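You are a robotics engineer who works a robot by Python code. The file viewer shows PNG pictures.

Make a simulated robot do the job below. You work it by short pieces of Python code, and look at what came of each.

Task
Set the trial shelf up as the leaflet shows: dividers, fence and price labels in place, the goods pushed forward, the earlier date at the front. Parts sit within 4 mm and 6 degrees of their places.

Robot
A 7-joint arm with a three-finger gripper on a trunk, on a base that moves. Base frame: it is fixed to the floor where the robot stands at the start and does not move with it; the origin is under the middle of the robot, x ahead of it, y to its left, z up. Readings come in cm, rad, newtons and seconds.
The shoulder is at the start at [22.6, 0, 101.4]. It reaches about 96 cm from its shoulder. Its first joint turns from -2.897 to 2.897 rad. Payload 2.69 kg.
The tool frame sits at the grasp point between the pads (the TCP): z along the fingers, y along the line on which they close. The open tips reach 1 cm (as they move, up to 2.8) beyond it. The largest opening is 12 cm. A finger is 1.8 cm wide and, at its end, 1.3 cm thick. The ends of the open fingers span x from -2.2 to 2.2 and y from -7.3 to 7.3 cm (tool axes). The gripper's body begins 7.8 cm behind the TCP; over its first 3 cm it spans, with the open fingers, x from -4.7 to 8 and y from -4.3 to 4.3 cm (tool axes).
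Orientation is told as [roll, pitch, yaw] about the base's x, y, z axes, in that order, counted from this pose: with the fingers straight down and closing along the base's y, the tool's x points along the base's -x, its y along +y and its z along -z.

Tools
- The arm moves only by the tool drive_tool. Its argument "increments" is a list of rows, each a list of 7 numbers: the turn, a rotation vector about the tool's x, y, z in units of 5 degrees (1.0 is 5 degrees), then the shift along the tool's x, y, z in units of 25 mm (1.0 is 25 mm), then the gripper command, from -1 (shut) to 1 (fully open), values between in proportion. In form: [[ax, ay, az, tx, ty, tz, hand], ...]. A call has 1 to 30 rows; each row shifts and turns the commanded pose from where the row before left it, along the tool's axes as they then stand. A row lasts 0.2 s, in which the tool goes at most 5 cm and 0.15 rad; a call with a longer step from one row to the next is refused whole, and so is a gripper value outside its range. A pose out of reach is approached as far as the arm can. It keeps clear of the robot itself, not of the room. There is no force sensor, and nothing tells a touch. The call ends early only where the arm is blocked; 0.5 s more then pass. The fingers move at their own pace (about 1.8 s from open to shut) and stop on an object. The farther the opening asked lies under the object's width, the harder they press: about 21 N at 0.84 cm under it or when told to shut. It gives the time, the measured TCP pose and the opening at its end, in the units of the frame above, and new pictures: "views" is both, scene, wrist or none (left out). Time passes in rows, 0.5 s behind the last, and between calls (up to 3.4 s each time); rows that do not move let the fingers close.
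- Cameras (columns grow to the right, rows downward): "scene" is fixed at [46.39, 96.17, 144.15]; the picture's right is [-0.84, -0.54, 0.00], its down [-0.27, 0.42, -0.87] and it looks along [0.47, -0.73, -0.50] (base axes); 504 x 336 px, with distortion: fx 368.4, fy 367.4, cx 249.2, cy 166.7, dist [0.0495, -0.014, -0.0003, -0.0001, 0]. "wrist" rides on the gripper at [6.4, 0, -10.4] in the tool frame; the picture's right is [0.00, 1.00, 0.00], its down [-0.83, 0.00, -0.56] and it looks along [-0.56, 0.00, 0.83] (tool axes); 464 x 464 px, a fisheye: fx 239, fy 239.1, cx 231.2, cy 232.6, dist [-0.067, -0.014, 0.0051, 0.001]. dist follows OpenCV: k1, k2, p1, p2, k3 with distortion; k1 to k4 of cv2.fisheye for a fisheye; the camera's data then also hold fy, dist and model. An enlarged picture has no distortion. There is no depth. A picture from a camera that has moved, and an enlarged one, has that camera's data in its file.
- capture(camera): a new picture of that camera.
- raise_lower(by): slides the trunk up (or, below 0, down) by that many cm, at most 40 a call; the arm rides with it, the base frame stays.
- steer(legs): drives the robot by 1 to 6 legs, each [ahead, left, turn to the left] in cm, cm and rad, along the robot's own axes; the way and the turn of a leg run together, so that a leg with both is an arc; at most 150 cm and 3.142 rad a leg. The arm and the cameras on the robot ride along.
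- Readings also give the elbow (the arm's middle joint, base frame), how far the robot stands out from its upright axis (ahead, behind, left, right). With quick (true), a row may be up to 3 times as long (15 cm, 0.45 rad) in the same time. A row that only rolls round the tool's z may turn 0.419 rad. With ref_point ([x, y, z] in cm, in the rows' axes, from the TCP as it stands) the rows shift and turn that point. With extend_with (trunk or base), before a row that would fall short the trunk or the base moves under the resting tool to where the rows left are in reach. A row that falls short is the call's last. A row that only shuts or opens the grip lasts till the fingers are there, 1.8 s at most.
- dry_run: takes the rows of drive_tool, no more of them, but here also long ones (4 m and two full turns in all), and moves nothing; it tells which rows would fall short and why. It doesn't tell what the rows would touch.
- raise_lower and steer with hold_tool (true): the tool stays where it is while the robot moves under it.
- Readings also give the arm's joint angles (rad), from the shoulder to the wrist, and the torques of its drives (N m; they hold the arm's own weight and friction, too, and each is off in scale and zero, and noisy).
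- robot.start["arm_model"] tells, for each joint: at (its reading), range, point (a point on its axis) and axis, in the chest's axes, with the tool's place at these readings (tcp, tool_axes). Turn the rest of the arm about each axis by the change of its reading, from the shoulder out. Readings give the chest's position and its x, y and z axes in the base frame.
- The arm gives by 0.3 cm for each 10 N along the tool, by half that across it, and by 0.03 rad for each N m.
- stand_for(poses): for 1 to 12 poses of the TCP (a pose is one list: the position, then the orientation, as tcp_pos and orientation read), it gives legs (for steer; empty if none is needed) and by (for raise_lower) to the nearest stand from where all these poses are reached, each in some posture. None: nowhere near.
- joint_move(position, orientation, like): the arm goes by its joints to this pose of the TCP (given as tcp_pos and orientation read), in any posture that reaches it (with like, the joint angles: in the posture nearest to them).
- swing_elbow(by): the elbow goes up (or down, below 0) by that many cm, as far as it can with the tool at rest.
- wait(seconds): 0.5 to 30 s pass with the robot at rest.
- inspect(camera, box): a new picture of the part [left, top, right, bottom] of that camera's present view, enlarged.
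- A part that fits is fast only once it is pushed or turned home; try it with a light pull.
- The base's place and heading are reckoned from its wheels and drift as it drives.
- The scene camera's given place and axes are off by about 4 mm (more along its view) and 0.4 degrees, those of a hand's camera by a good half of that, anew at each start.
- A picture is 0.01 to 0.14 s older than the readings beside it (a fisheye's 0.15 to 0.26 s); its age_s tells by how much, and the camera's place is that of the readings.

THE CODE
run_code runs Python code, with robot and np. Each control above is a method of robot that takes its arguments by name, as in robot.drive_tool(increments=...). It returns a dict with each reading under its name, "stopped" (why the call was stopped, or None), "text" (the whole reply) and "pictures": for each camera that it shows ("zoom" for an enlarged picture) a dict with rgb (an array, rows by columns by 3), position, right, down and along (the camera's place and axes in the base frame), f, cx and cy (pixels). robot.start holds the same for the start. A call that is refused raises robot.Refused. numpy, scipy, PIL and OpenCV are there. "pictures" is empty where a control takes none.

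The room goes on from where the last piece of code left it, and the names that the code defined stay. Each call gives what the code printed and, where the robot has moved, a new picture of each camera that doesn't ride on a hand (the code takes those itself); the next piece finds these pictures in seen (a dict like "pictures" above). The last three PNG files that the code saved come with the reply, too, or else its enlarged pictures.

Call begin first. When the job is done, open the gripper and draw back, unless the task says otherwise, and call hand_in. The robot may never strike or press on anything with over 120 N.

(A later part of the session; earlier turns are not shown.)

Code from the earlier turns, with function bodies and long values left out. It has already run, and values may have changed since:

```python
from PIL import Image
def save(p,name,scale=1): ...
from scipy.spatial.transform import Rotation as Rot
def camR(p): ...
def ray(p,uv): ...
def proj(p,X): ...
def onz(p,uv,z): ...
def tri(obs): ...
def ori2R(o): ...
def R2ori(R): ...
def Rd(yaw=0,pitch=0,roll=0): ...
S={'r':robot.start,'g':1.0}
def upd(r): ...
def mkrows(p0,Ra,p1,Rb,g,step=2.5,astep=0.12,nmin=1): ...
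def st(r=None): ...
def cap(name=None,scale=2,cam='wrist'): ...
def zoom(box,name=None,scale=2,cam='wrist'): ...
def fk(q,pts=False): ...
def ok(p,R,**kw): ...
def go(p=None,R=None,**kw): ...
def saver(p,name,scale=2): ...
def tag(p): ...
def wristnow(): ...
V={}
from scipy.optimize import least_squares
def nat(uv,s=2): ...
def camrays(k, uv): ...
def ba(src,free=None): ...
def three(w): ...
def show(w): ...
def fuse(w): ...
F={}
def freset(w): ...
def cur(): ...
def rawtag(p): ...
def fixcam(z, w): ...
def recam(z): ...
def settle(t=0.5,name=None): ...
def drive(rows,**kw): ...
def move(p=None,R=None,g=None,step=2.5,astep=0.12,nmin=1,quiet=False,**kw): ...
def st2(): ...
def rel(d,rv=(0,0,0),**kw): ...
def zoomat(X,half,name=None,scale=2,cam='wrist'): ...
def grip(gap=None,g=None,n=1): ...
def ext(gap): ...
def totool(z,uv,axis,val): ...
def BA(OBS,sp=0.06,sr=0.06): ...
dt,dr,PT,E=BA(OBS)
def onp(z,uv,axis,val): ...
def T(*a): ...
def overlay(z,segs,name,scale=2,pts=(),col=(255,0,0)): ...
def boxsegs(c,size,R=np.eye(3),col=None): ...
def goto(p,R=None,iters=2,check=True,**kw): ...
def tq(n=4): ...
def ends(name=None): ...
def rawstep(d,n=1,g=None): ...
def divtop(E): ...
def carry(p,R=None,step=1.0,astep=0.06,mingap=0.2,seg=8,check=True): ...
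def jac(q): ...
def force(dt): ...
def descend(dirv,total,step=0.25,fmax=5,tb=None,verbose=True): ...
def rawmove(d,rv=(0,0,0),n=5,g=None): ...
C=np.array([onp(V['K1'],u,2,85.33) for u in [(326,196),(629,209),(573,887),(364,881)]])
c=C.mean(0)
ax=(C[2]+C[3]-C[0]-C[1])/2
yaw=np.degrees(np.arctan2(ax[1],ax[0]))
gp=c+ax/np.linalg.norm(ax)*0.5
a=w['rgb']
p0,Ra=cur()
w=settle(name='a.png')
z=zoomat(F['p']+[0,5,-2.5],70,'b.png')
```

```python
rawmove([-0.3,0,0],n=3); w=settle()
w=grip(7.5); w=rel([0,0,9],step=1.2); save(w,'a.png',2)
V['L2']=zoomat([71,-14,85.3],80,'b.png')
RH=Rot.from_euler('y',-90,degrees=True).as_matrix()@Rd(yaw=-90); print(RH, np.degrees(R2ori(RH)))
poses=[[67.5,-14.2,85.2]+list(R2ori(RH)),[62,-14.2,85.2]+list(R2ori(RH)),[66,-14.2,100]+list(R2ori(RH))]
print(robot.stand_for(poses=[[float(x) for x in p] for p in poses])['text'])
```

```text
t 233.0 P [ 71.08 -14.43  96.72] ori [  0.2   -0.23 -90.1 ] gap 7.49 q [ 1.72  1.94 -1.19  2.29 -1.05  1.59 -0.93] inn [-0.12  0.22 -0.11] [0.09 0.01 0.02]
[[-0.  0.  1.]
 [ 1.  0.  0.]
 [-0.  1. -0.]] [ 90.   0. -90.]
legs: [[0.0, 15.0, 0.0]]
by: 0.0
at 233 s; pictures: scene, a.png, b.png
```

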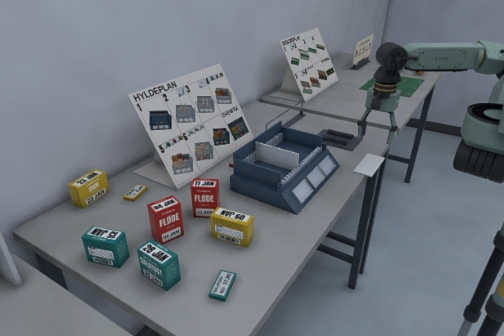

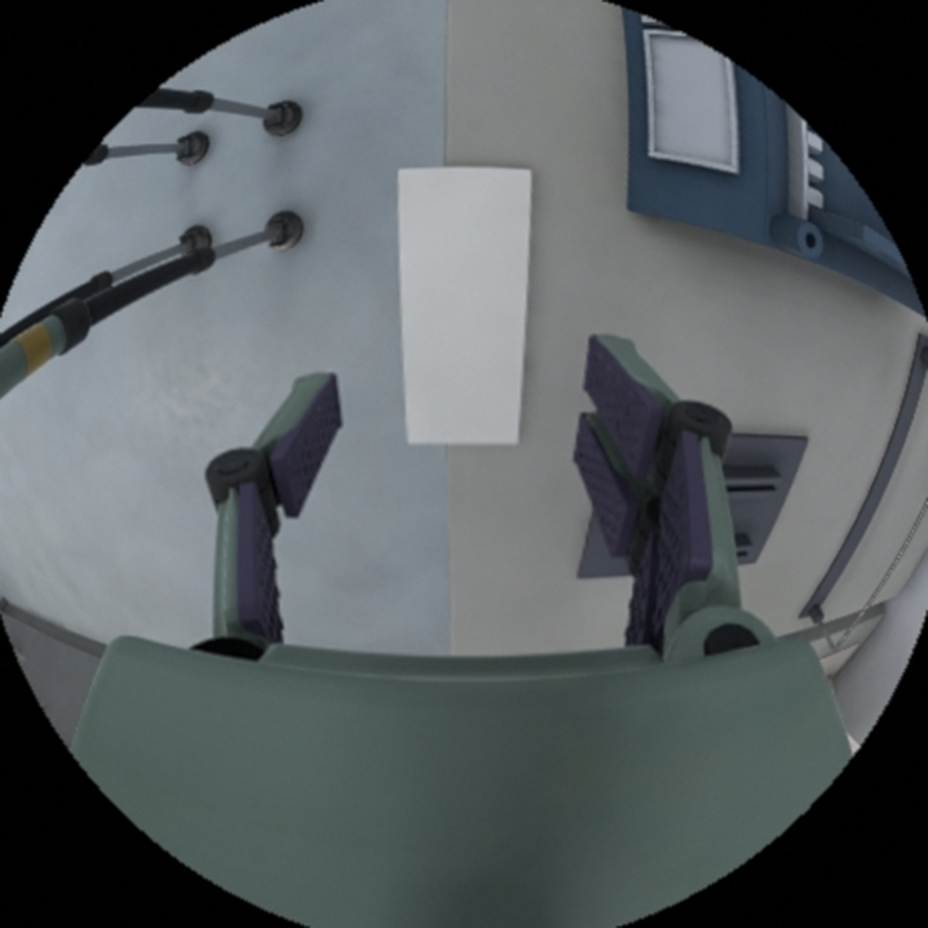

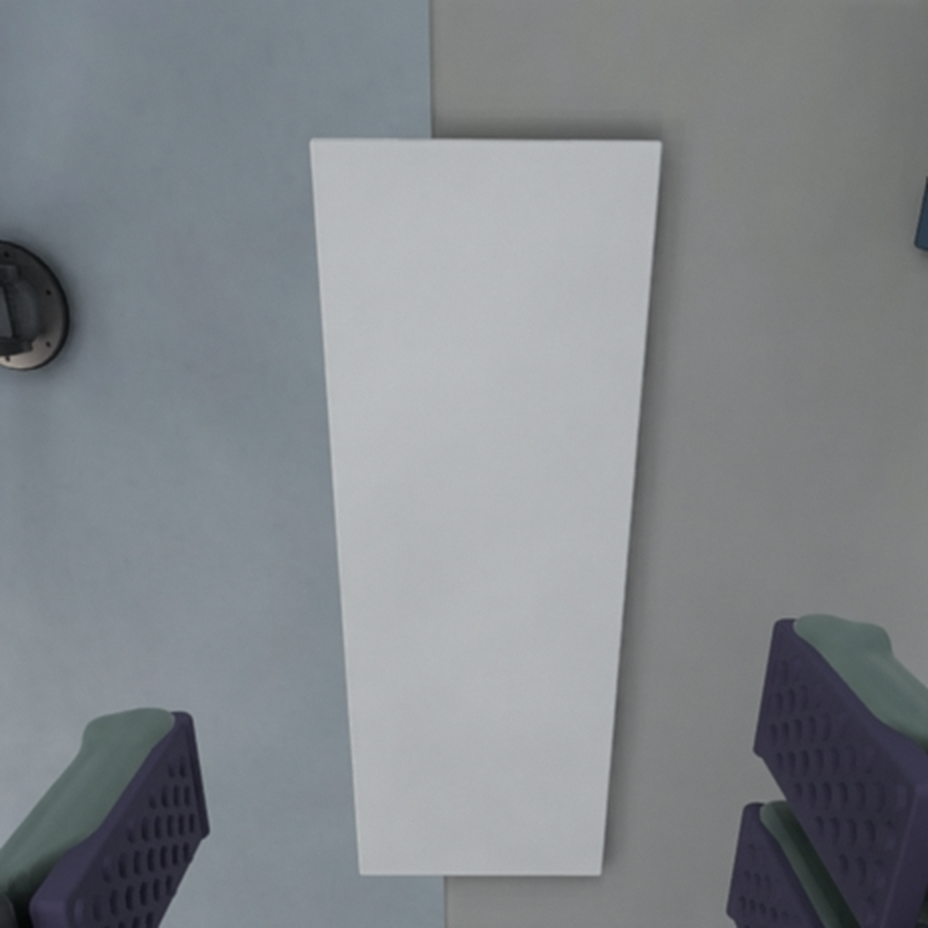

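```python
C=np.array([onp(V['L2'],u,2,85.33) for u in [(310,139),(662,141),(602,876),(359,875)]]); print(C, onp(V['L2'],(431,130),2,84.95))
go([72,-12,104],Rd(yaw=-90))
def basemove(legs,hold=True):
    r=upd(robot.steer(legs=legs,hold_tool=hold)); print(r['robot x, y, heading'],r['stopped'],r['tcp_pos'])
    if r['stopped']: print(r['text'])
    F['new']=True; w=settle(); freset(w); F['vp']=0.06**2; return settle()
basemove([[-14,8,0]]); st2()
print(ok([64,-14,100],RH))
```

```text
[[ 68.33  -6.99  85.33]
 [ 74.24  -6.99  85.33]
 [ 74.26 -21.48  85.33]
 [ 68.29 -21.47  85.33]] [70.35 -6.84 84.95]
t 234.7 P [ 72.03 -12.01 103.95] ori [  0.17  -0.21 -90.08] gap 7.49 q [ 1.61  1.96 -1.03  2.16 -0.94  1.76 -0.85] inn [ 0.04 -0.01 -0.08] [-0.27 -0.23 -0.11]
[5.79, 7.82, -0.003] None [72.23, -11.79, 103.92]
t 239.5 P [ 72.19 -11.95 103.95] ori [  0.22  -0.32 -90.14] gap 7.49 q [ 1.33  1.95 -1.28  1.67 -1.16  1.8  -1.13] inn [ 0.02  0.02 -0.08] [ 0.04 -0.02 -0.03]
would fall short: row 12, 13, 14 (row 12: joint 4 at its end (1 is at the shoulder); short by 0.7 cm and 0.105 rad; the last pose is in reach with the trunk moved by -15.0 cm; with extend_with the robot looks for a place from which the rows are in reach)
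at 240 s; pictures: scene
```

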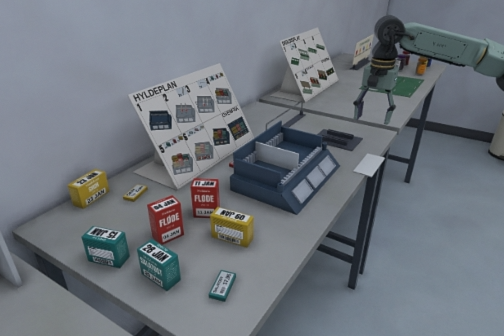

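```python
def okpath(wps):
    p0,Ra=cur(); rows=[]; n=max(1,30//len(wps))
    for p,R in wps:
        p=np.array(p,float); rows+=mkrows(p0,Ra,p,R,S['g'],1e3,1e3,n); p0,Ra=p,R
    return robot.dry_run(increments=rows)['text']
basemove([[-8,0,0]]); st2()
print(okpath([([64,-14.2,99],RH),([63,-14.2,85.2],RH),([67.5,-14.2,85.2],RH),([67.5,-14.2,92],RH),([74,-14.2,96],RH),([77,-14.2,98],Rd(yaw=-90))]))
```

```text
[-2.09, 8.29, -0.006] None [72.15, -11.7, 103.8]
t 242.9 P [ 72.11 -11.8  103.98] ori [  0.23  -0.33 -90.11] gap 7.49 q [ 1.1   1.95 -1.38  1.36 -1.24  1.82 -1.23] inn [-0.02 -0.   -0.05] [ 0.06 -0.   -0.02]
would fall short: row 6 (row 6: the arm would meet the robot's body; short by 2.6 cm and 0.0 rad; another posture of the arm reaches the last pose; with extend_with the robot looks for a place from which the rows are in reach)
at 243 s; pictures: scene
```

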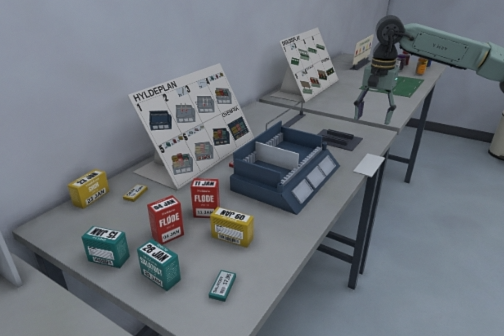

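```python
def path(dx,dy,dz=0):
    o=np.array([dx,dy,dz])
    return [(np.array(p)+o,R) for p,R in [([72,-12,104],Rd(yaw=-90)),([66,-14.2,99],RH),([64,-14.2,85.2],RH),([67.5,-14.2,85.2],RH),([68,-14.2,92],RH),([77,-14.2,98],Rd(yaw=-90))]]
for dx,dy,dz in [(0,0,0),(8,0,0),(14,0,0),(0,10,0),(8,10,0),(8,20,0),(0,25,0),(8,30,0),(0,0,10),(8,10,10)]:
    print(dx,dy,dz,okpath(path(dx,dy,dz))[:150])
```

```text
0 0 0 would fall short: row 12 (row 12: the arm would meet the robot's body; short by 1.6 cm and 0.0 rad; another posture of the arm reaches the last pose; 
8 0 0 every row is in reach
14 0 0 would fall short: row 5, 30 (row 5: the arm is stretched; short by 0.6 cm and 0.0 rad; no clear posture reaches the last pose from here; it does with 
0 10 0 would fall short: row 10, 11, 12, 13, 14, 15, 16, 17, 18, 19, 20, 21, 22 (row 10: joint 4 at its end (1 is at the shoulder); short by 1.6 cm and 0.297
8 10 0 every row is in reach
8 20 0 would fall short: row 10, 11, 12, 13, 14, 15, 16, 17, 18, 19, 20, 21, 22, 23, 24, 25, 26 (row 10: joint 5 at its end (1 is at the shoulder); short by 
0 25 0 would fall short: row 9, 10, 11, 12, 13, 14, 15, 16, 17, 18, 19, 20, 21, 22, 23, 24, 25, 26 (row 9: joint 4 at its end (1 is at the shoulder); short b
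8 30 0 would fall short: row 10, 11, 12, 13, 14, 15, 16, 17, 18, 19, 20, 21, 22, 23, 24, 25, 26 (row 10: joint 2, 5 at its end (1 is at the shoulder); short 
0 0 10 would fall short: row 15 (row 15: the arm would meet the robot's body; short by 2.2 cm and 0.0 rad; another posture of the arm reaches the last pose; 
8 10 10 every row is in reach
at 243 s; pictures: scene
```

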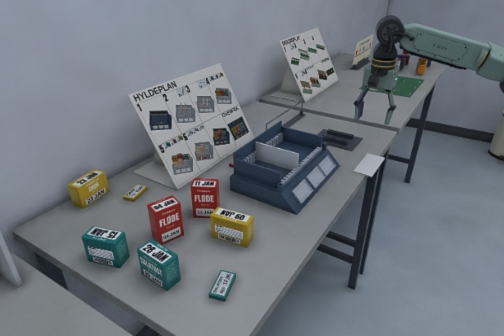

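```python
basemove([[-9,-3,0]]); st2()
print(okpath(path(0,0)))
go([65,-14.2,99],RH,g=3/6-1); print(S['r']['elbow'])
w=goto(np.array([63.5,-14.2,85.25]),RH,step=1.5); print(S['r']['elbow']); save(w,'a.png',2)
V['M1']=zoomat([69,-12,85.2],90,'b.png')
zoomat([67,-14,85.2],30,'c.png',cam='scene');
```

```text
[-10.83, 4.69, -0.001] None [72.57, -11.83, 103.66]
innovation [ 0.43 -0.03 -0.18] [ 0.11  0.02 -0.09]
t 246.4 P [ 72.57 -11.81 103.83] ori [  0.21  -0.28 -90.19] gap 7.49 q [ 0.77  1.94 -1.49  0.94 -1.32  1.85 -1.35] inn [-0.04 -0.02 -0.03] [ 0.07  0.05 -0.01]
every row is in reach
t 250.2 P [ 64.96 -14.02  99.15] ori [ 90.04   0.27 -89.97] gap 2.99 q [ 1.72  1.04 -1.47  2.31 -2.82  0.62 -0.76] inn [-0.04  0.19  0.16] [ 0.27 -0.04  0.03]
[10.29, -26.31, 85.82]
innovation [-0.1  -0.27 -0.23] [-0.14  0.08 -0.03]
t 254.8 P [ 63.51 -14.21  85.28] ori [ 89.95  -0.03 -90.  ] gap 2.99 q [ 2.05  0.56 -1.75  2.21 -2.58  0.44 -1.52] inn [ 0.02 -0.03  0.07] [-0.07  0.13 -0.01]
[6.12, -13.08, 72.69]
at 255 s; pictures: scene, a.png, b.png, c.png
```

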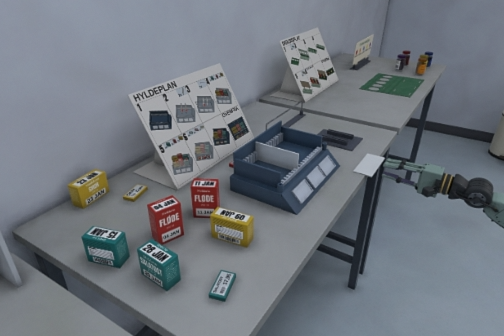

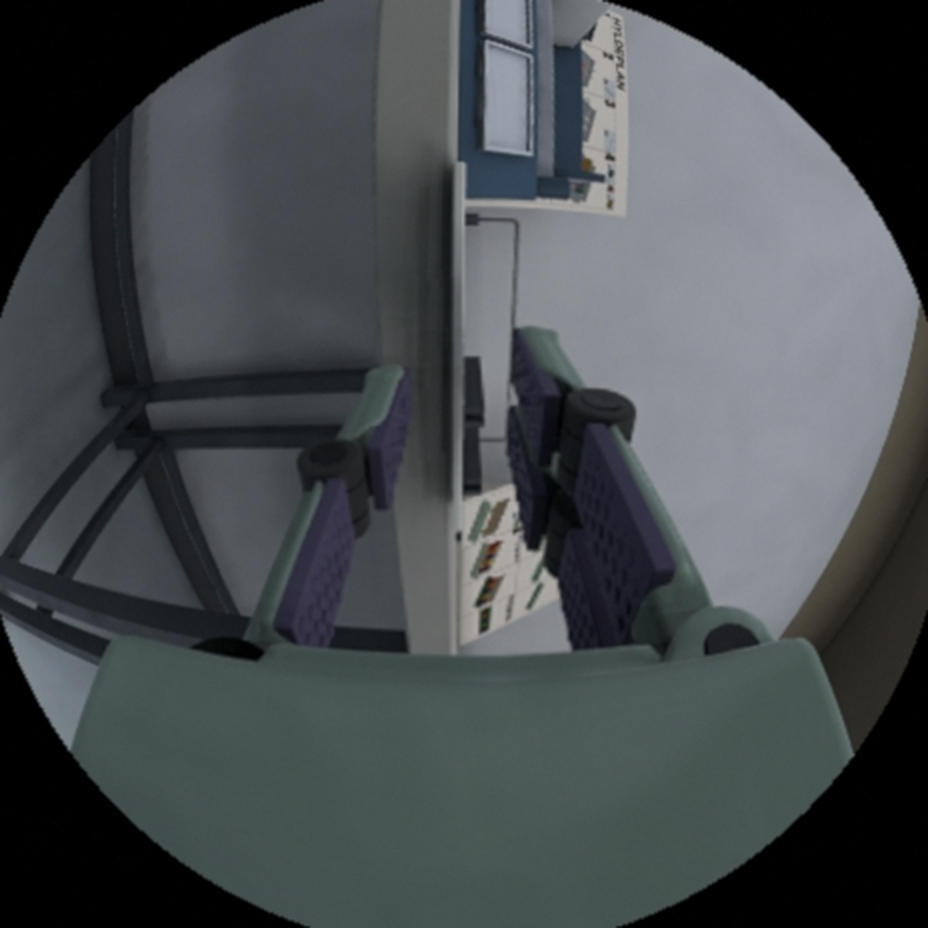

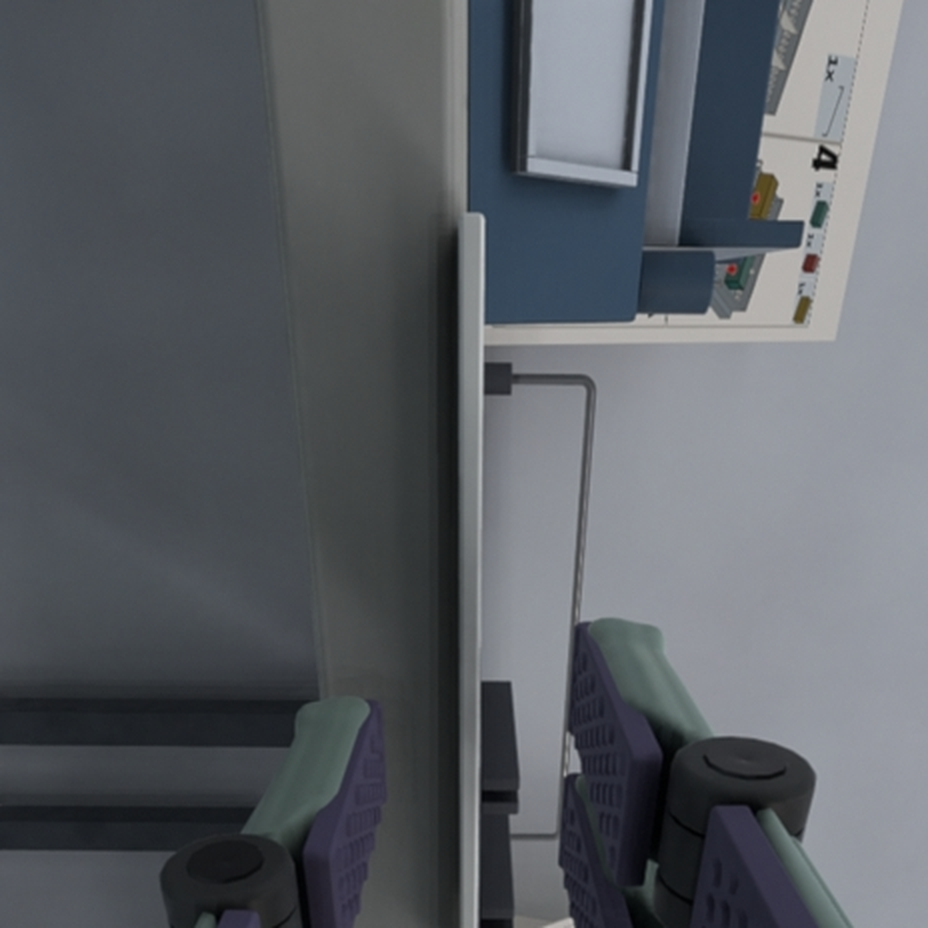

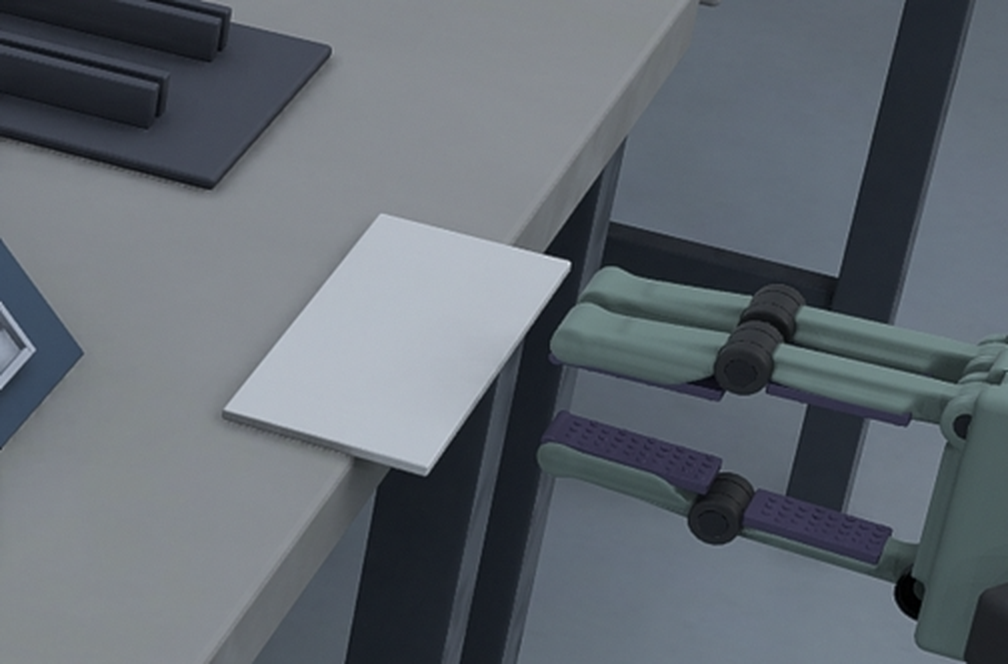

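```python
zz=zoomat([68.3,-21.5,85.2],25,'a.png')
for xx in [67.5,68,68.3,68.6,69]:
    a=onp(V['M1'],(472,214),0,xx); b=onp(S['w'],(456,498),0,xx); print(xx,a,b,np.linalg.norm(a-b))
```

```text
67.5 [67.5  -6.92 85.22] [ 67.5  -19.08  85.12] 12.159234563862805
68 [68.   -6.89 85.22] [ 68.   -19.47  85.11] 12.578375699062764
68.3 [68.3  -6.87 85.22] [ 68.3  -19.7   85.11] 12.82986038018274
68.6 [68.6  -6.85 85.21] [ 68.6  -19.94  85.1 ] 13.081345061302713
69 [69.   -6.83 85.21] [ 69.   -20.25  85.1 ] 13.416657969462687
at 255 s; pictures: a.png
```

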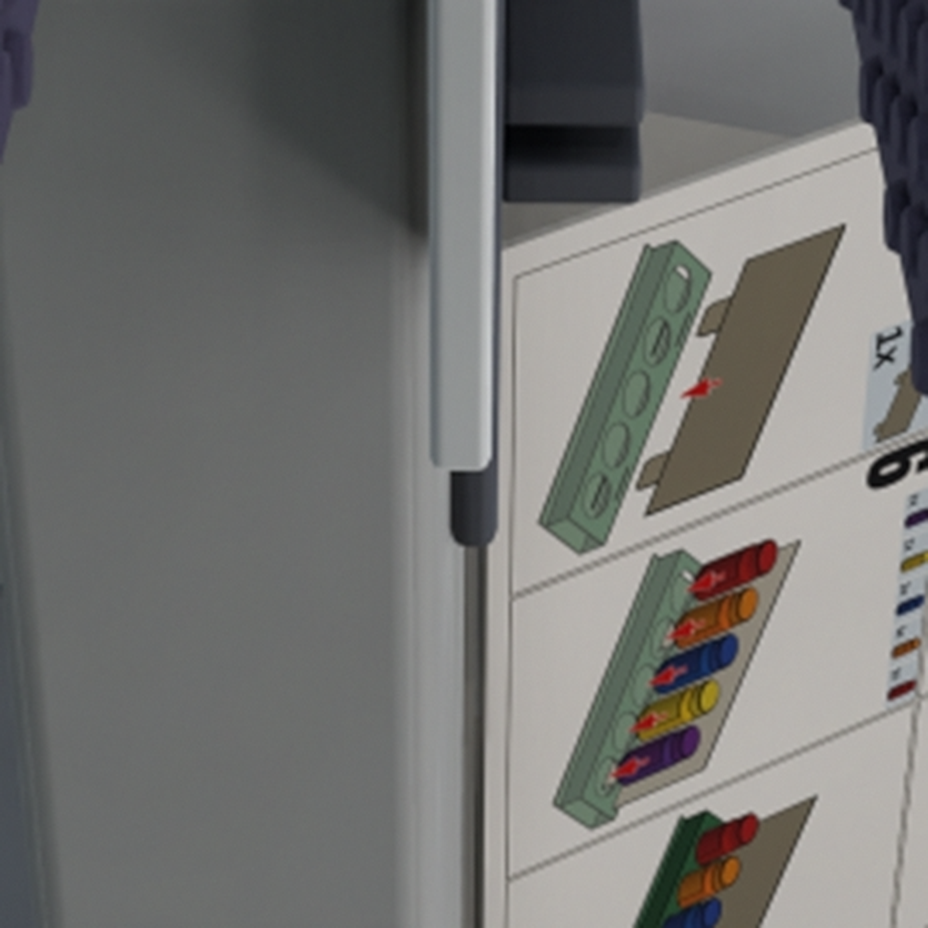

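```python
from scipy.optimize import brentq
fl=lambda xx:np.linalg.norm(onp(V['M1'],(472,214),0,xx)-onp(zz,(461,469),0,xx))-14.52
xx=brentq(fl,66,72); a=onp(V['M1'],(472,214),0,xx); b=onp(zz,(461,469),0,xx); print(xx,a,b)
mid=(a+b)/2
grip(1.8)
w=goto(np.array([xx-1.5,mid[1],mid[2]+0.05]),RH,step=0.8); save(w,'a.png',2)
d,f=descend([1,0,0],1.1,0.15,2.5)
w=settle(); st2()
zoomat([68,-14,85.2],28,'b.png',cam='scene');
```

```text
68.11050207372648 [68.11 -6.89 85.22] [ 68.11 -21.41  85.19]
innovation [-0.06 -0.02  0.03] [ 0.24 -0.35  0.03]
t 259.6 P [ 66.65 -14.16  85.23] ori [ 89.94  -0.01 -89.97] gap 1.8 q [ 1.88  0.53 -1.62  2.13 -2.61  0.46 -1.52] inn [ 0.08 -0.02 -0.05] [-0.02  0.11  0.05]
0.15 cmd [ 66.8  -14.16  85.23] tcp [ 66.93 -14.19  85.2 ] F [ 0.66  0.29  0.31 -0.01  0.09 -0.05] gap 1.8
0.3 cmd [ 66.95 -14.16  85.23] tcp [ 66.97 -14.15  85.23] F [-2.08  0.36 -0.75  0.   -0.15  0.  ] gap 1.8
0.45 cmd [ 67.1  -14.16  85.23] tcp [ 67.28 -14.12  85.18] F [ 0.39 -0.97  0.2  -0.02  0.02  0.37] gap 1.8
0.6 cmd [ 67.25 -14.16  85.23] tcp [ 67.26 -14.02  85.07] F [-4.98  1.38 -1.57  0.01 -0.25 -0.43] gap 1.79
t 265.1 P [ 67.24 -14.1   85.2 ] ori [ 89.85  -0.03 -89.95] gap 1.79 q [ 1.85  0.5  -1.59  2.11 -2.6   0.47 -1.55] inn [-0.02  0.12 -0.05] [-0.05  0.18  0.04]
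at 265 s; pictures: scene, a.png, b.png
```

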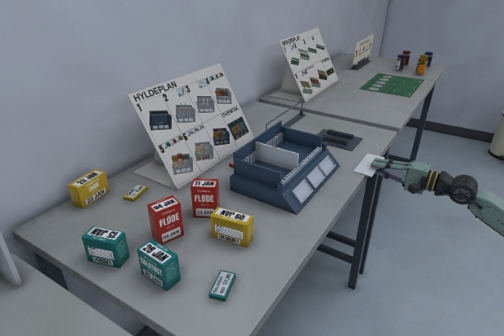

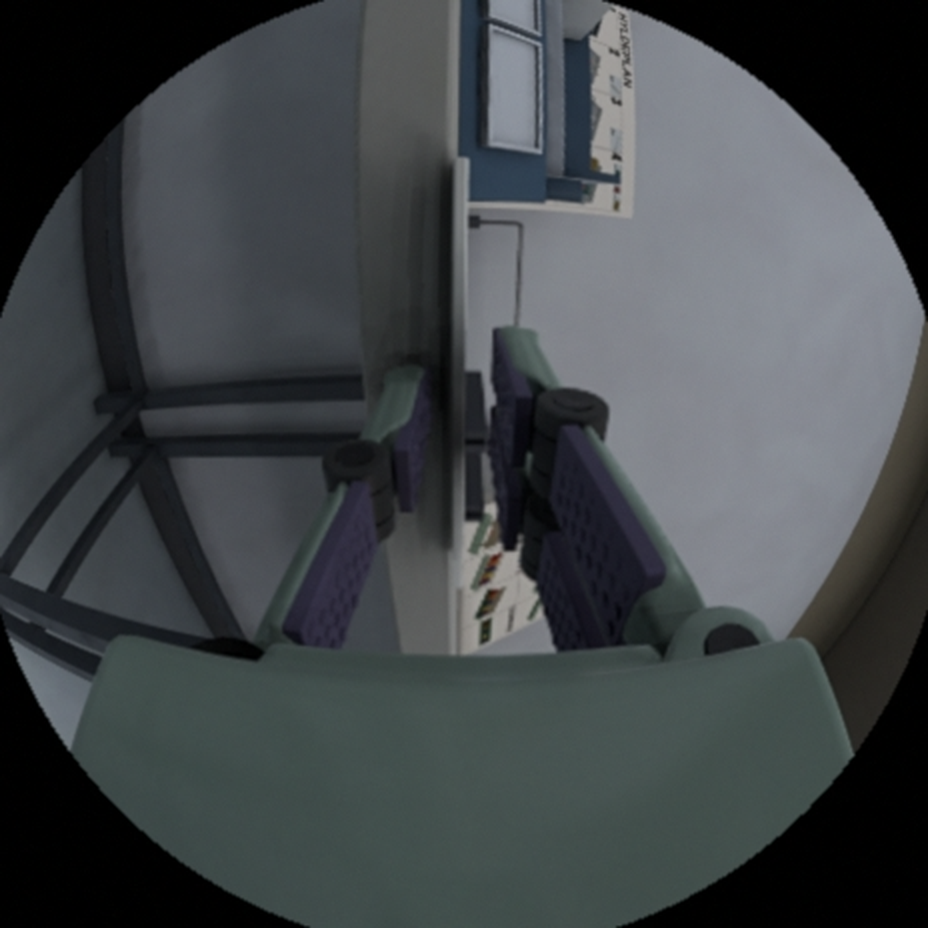

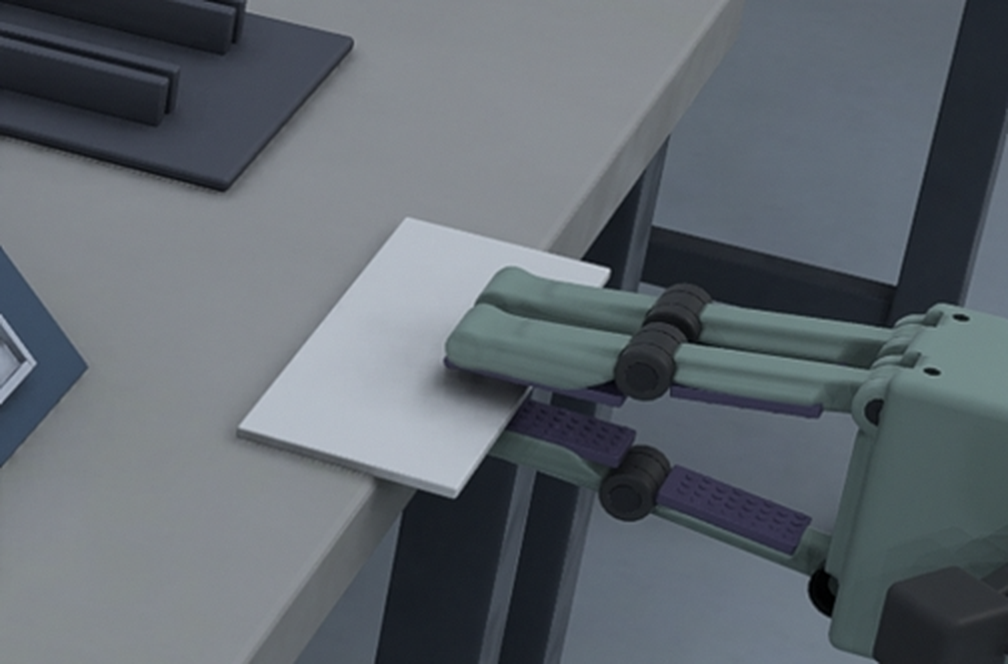

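```python
rawstep([-0.03,0,0.07]); w=grip(0.9); w=grip(g=-1); w=grip(g=-1,n=2); print(w['gap']); st2()
w=carry(F['p']+[0,0,1.0],step=0.3); st2(); save(w,'a.png',2)
zoomat([68,-14,85.2],28,'b.png',cam='scene');
print(okpath([([68,-14.2,89],RH),([73,-14.2,92],RH),([75,-14.2,95],Rot.from_euler('y',-60,degrees=True).as_matrix()@Rd(yaw=-90)),([75,-14.2,95],Rd(yaw=-90))]))
```

```text
0.35
t 268.9 P [ 67.24 -14.1   85.25] ori [ 89.85  -0.05 -89.97] gap 0.35 q [ 1.85  0.5  -1.58  2.11 -2.6   0.47 -1.55] inn [ 0.05 -0.02 -0.05] [ 0.01  0.01 -0.07]
t 270.7 P [ 67.25 -14.07  86.28] ori [ 89.83  -0.07 -89.99] gap 0.35 q [ 1.82  0.51 -1.55  2.13 -2.6   0.5  -1.53] inn [0.04 0.09 0.07] [-0.06  0.05 -0.05]
every row is in reach
at 271 s; pictures: scene, a.png, b.png
```

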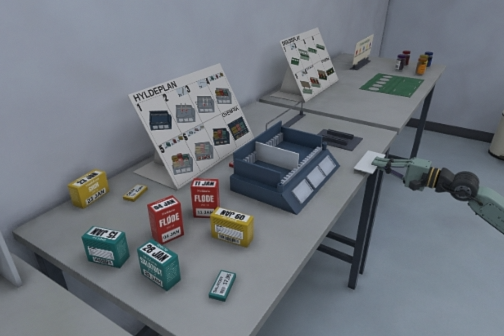

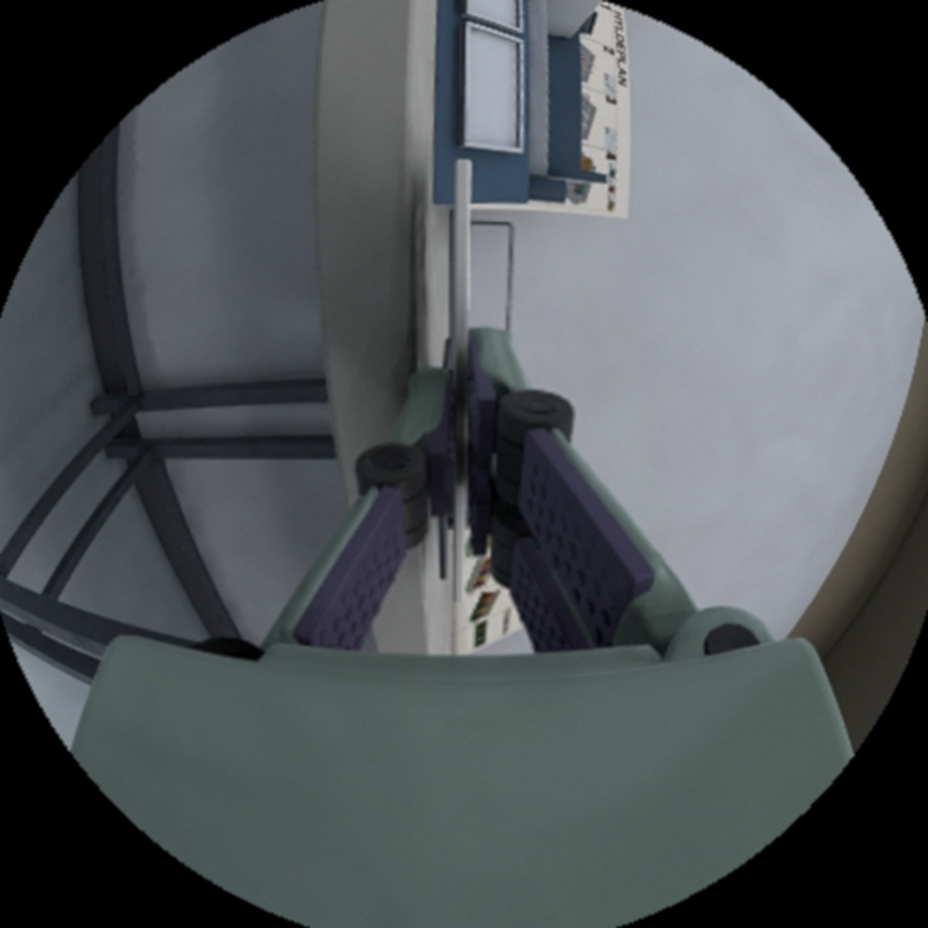

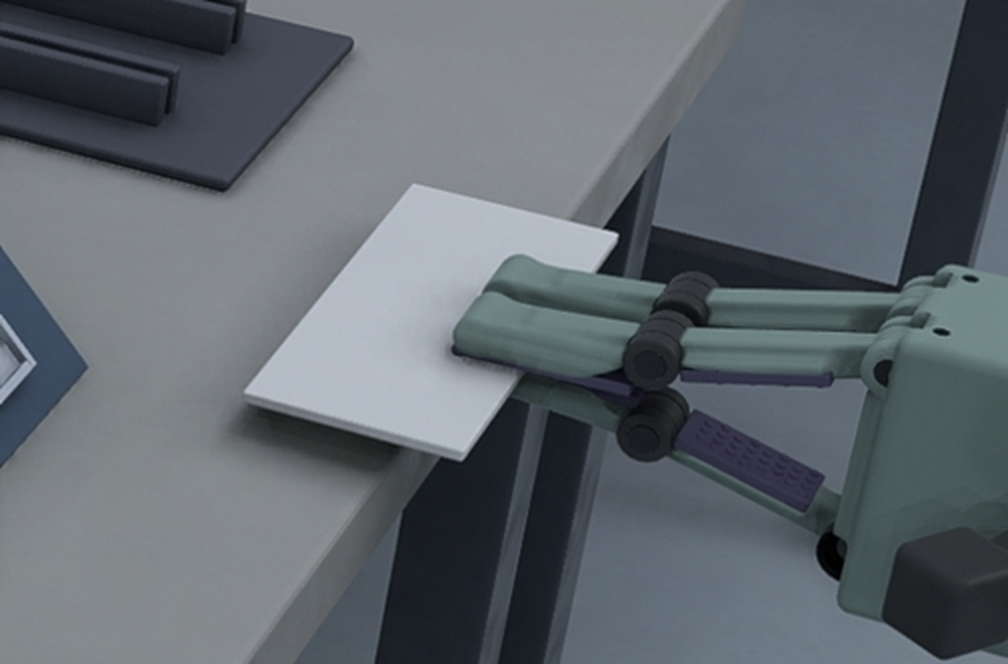

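```python
RY=lambda a:Rot.from_euler('y',a,degrees=True).as_matrix()
carry([68,-14.5,90],RH,step=0.8)
carry([73,-16,93.5],RY(-80)@Rd(yaw=-90),step=0.8); st2(); print(S['r']['elbow'])
carry([75,-16,96],RY(-45)@Rd(yaw=-90),step=0.8); st2(); print(S['r']['elbow'])
w=carry([76,-16,96],Rd(yaw=-90),step=0.8); st2(); print(S['r']['elbow']); save(w,'a.png',2)
```

```text
t 276.4 P [ 73.02 -16.    93.41] ori [ 80.22  -0.18 -89.95] gap 0.35 q [ 1.41  0.79 -1.17  2.03 -2.57  0.8  -1.3 ] inn [ 0.03 -0.01 -0.12] [-0.22 -0.28  0.06]
[19.19, -20.49, 78.78]
t 280.4 P [ 74.97 -15.99  95.97] ori [ 44.91   0.   -89.92] gap 0.35 q [ 1.15  1.27 -1.04  1.73 -2.12  1.39 -1.21] inn [-0.04  0.02 -0.03] [0.   0.09 0.09]
[28.7, -25.62, 94.61]
t 285.1 P [ 76.04 -15.93  96.1 ] ori [  0.11  -0.08 -90.04] gap 0.35 q [ 0.67  1.69 -1.21  0.74 -1.76  1.9  -1.51] inn [0.05 0.08 0.12] [-0.08 -0.12 -0.04]
[41.27, -14.21, 108.74]
at 285 s; pictures: scene, a.png
```

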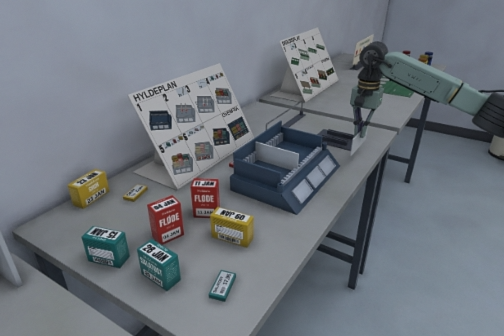

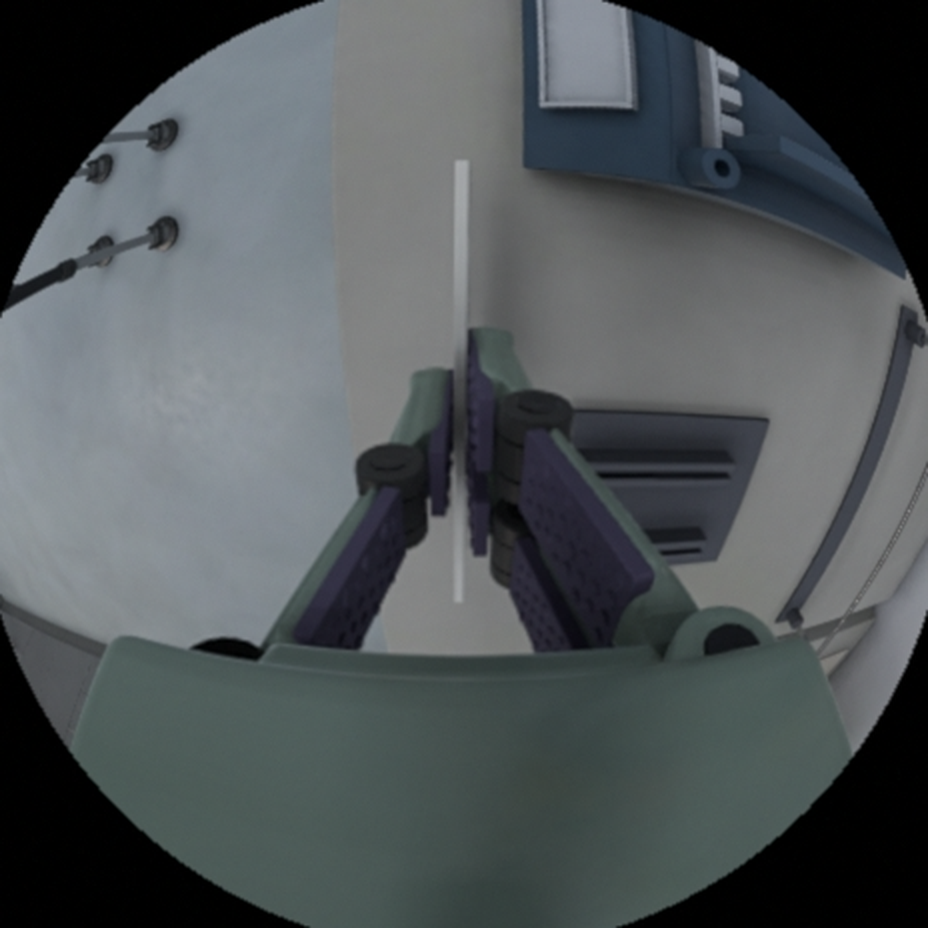

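```python
basemove([[34,-5,0]]); st2()
carry([78,-16,104],Rd(yaw=-90),step=1.0)
carry([86,-12,104],Rd(yaw=0),step=1.0,astep=0.08); st2()
w=carry([92,3,104],Rd(),step=1.0); st2(); save(w,'a.png',2); V['N']=w
V['N1']=zoomat([84,0,90],60,'b.png')
V['N2']=zoomat([84,16,90],55,'c.png')
```

```text
[24.33, -0.63, -0.005] None [77.15, -16.4, 96.03]
innovation [ 1.19 -0.6  -0.06] [ 0.41  0.25 -0.4 ]
t 293.9 P [ 77.23 -16.51  96.08] ori [ -0.15   0.29 -90.41] gap 0.35 q [ 1.51  1.5  -1.05  2.23 -1.28  2.02 -0.8 ] inn [ 0.01 -0.02 -0.03] [ 0.04 -0.01 -0.02]
t 304.4 P [ 86.03 -11.94 103.97] ori [ 0.14  0.02 -0.01] gap 0.35 q [ 1.3   1.86 -1.13  1.92 -1.13  1.86 -2.4 ] inn [ 0.03  0.06 -0.04] [ 0.14  0.02 -0.01]
t 310.2 P [ 92.05   3.12 103.96] ori [0.14 0.01 0.01] gap 0.35 q [ 0.9   1.97 -1.26  1.77 -1.11  1.77 -2.17] inn [ 0.06  0.13 -0.05] [0.16 0.01 0.01]
at 310 s; pictures: scene, a.png, b.png, c.png
```

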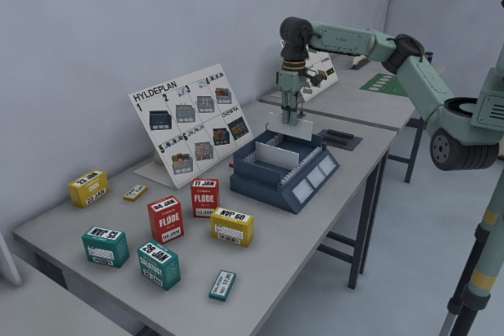

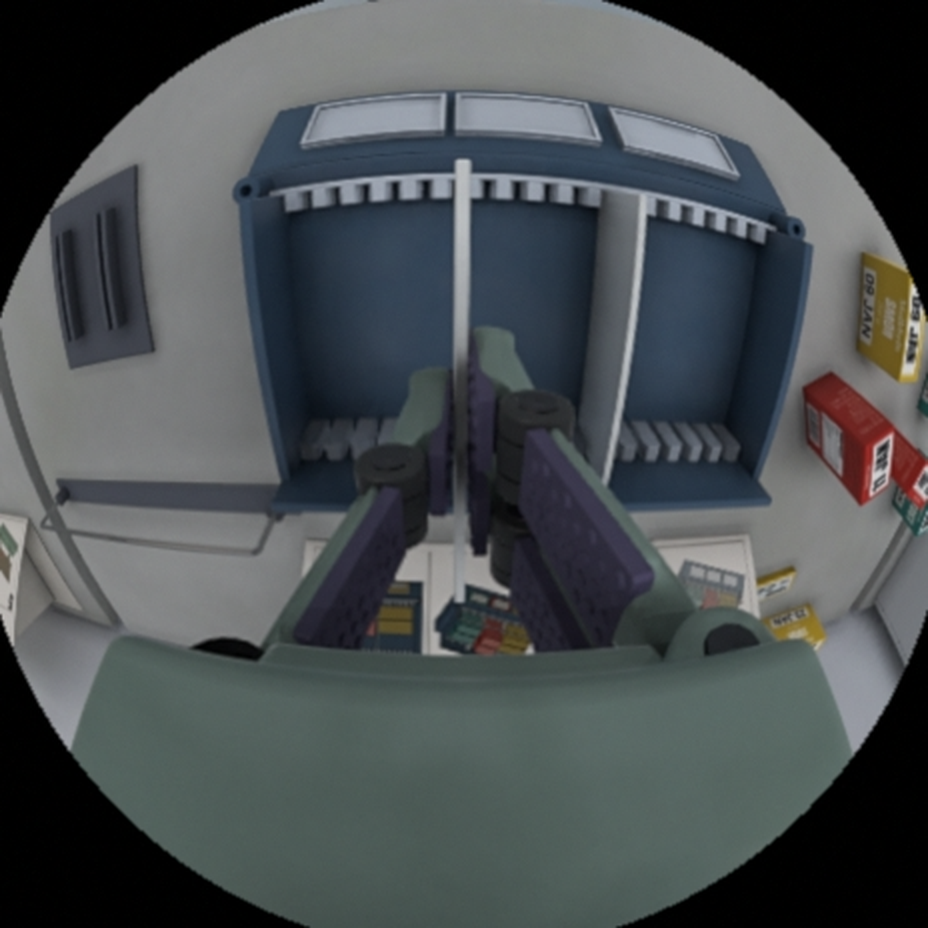

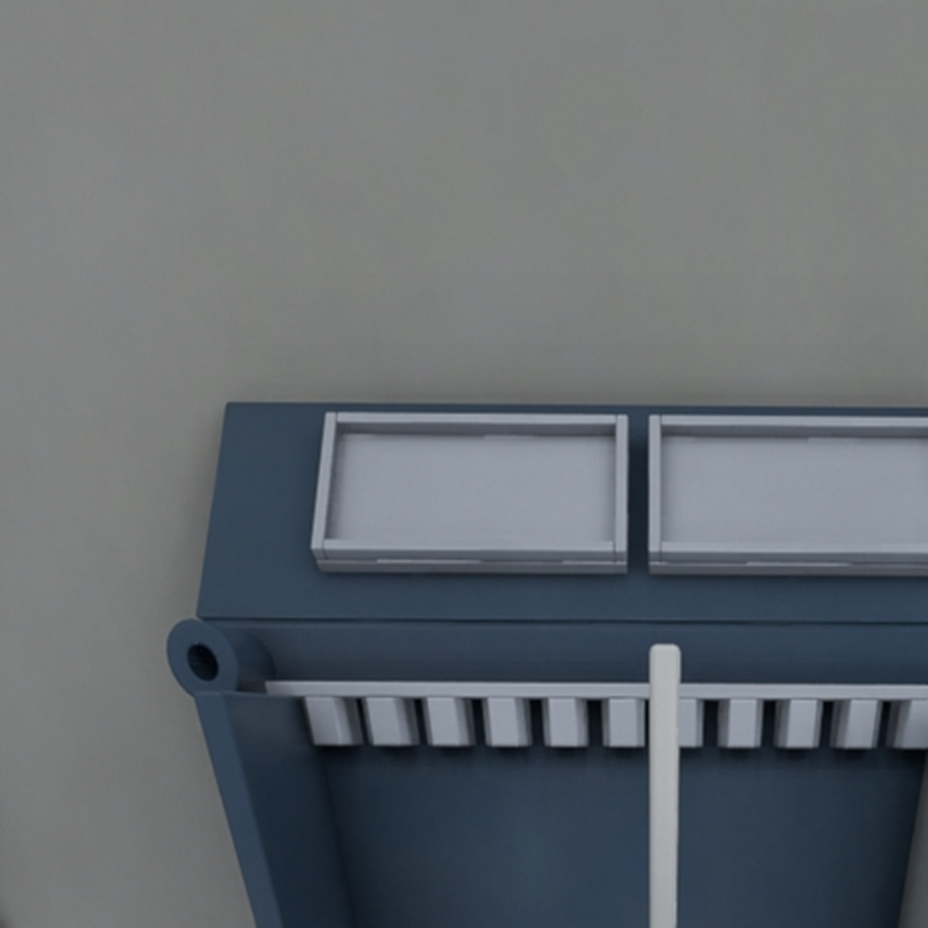

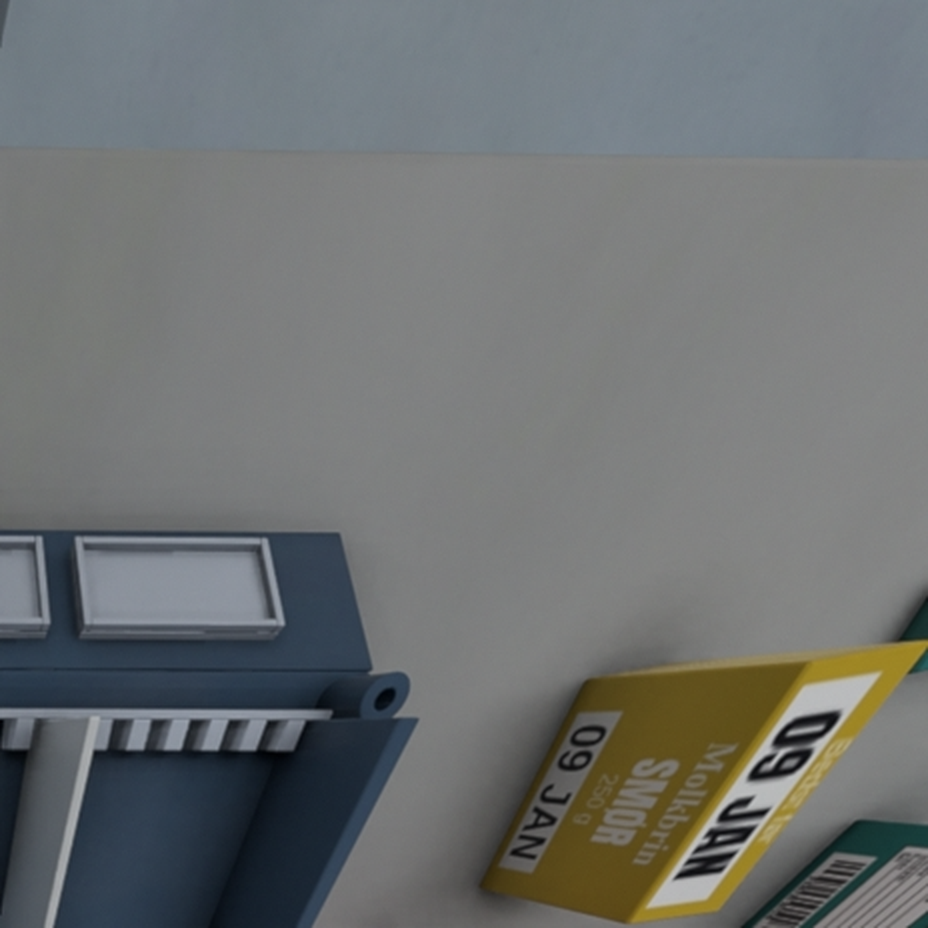

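```python
W={'R':np.eye(3),'t':np.zeros(3)}
_fuse0=fuse
def fuse(w):
    p,R=_fuse0(w); return W['R']@p+W['t'],W['R']@R
def register(obs,apply=True,pts=None):
    pts=pts or PT
    L=[(z,pts[n],ray(z,nat(uv)),n) for z,o in obs for n,uv in o.items()]; c=np.array([85,7,90.])
    def f(x):
        R=Rot.from_rotvec(x[3:]).as_matrix(); out=[]
        for z,X,d,n in L:
            v=X-(R@(z['position']-c)+c+x[:3]); out+=list(np.cross(R@d,v/np.linalg.norm(v))/0.001)
        return np.r_[out,x[2]/0.08,x[3]/0.0012,x[4]/0.0012]
    s=least_squares(f,np.zeros(6),loss='soft_l1',f_scale=2); x=s.x
    print('reg',x[:3],np.degrees(x[3:]),'rms',np.sqrt(np.mean(s.fun[:-3]**2)*3))
    if apply:
        R=Rot.from_rotvec([0,0,x[5]]).as_matrix()
        # keep the camera's fitted xy, drop tilt and height
        cp=np.mean([z['position'] for z,o in obs],0); cn=Rot.from_rotvec(x[3:]).as_matrix()@(cp-c)+c+x[:3]
        tgt=np.mean([X for z,X,d,n in L],0); back=Rot.from_rotvec(x[3:]).as_matrix().T@(tgt-c-x[:3])+c
        t=tgt-R@back; t[2]=0
        W['t']=R@W['t']+t; W['R']=R@W['R']; F['p']=R@F['p']+t; F['R']=R@F['R']
        done=set()
        for z in [S['w']]+[z for z,o in obs]:
            if id(z) not in done: done.add(id(z)); z['P']=R@z['P']+t; z['Rw']=R@z['Rw']; recam(z)
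    return x
register([(V['N1'],dict(SR=(203,662),FR=(226,402),Gbr=(326,412),Gbl=(627,415),Gtr=(311,548),Gtl=(626,552),Rbr=(649,415),Rtr=(649,552),TR=(196,615))),
 (V['N2'],dict(SL=(385,699),FL=(339,533),TL=(372,669),Ybr=(75,537),Ybl=(267,538),Ytl=(285,624),Ytr=(83,624),Rbl=(42,536),Rtl=(50,623),WLo=(418,718)))])
print(W,F['p'])
E4=ends('a.png')
zoomat([92,3,100],28,'b.png',cam='scene');
```

```text
reg [0.36 0.04 0.02] [ 0.04  0.   -0.01] rms 1.2986100466161468
{'R': array([[ 1.,  0.,  0.],
       [-0.,  1.,  0.],
       [ 0.,  0.,  1.]]), 't': array([0.36, 0.06, 0.  ])} [ 92.41   3.16 103.96]
at 310 s; pictures: a.png, b.png
```

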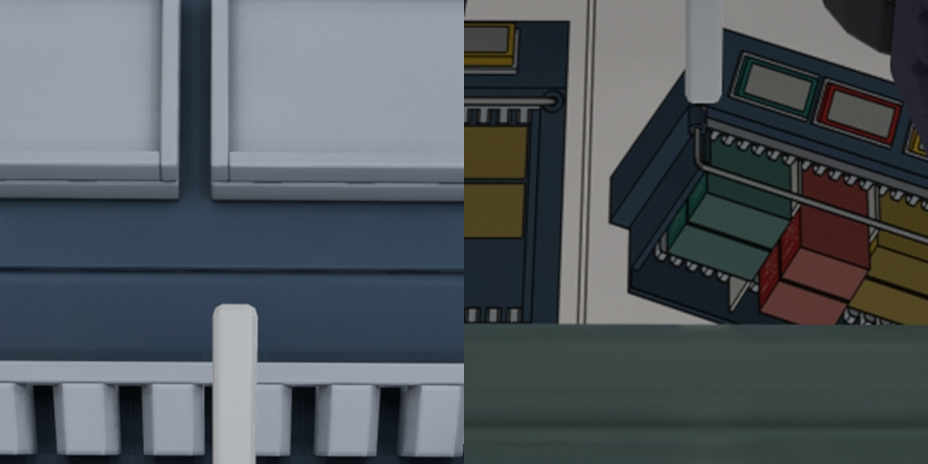

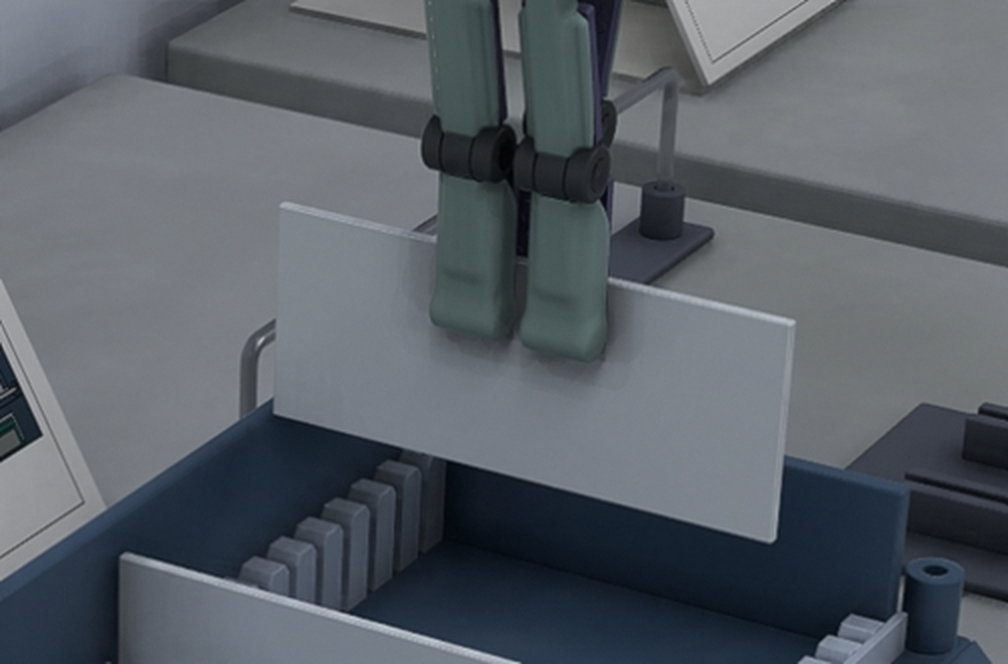

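```python
fl=lambda zz_:np.linalg.norm(totool(E4[0],(235,304),2,zz_)-totool(E4[1],(240,103),2,zz_))-14.57
zt=brentq(fl,-2,3); print(totool(E4[0],(235,304),2,zt),totool(E4[1],(240,103),2,zt))
SZ1=zoomat([83,8,88],36,'a.png',cam='scene')
SZ2=zoomat([93,20,91],30,'b.png',cam='scene')
SZ3=zoomat([92,3,100],28,None,cam='scene')
```

```text
[7.16 0.04 0.86] [-7.41  0.03  0.86]
at 310 s; pictures: a.png, b.png
```

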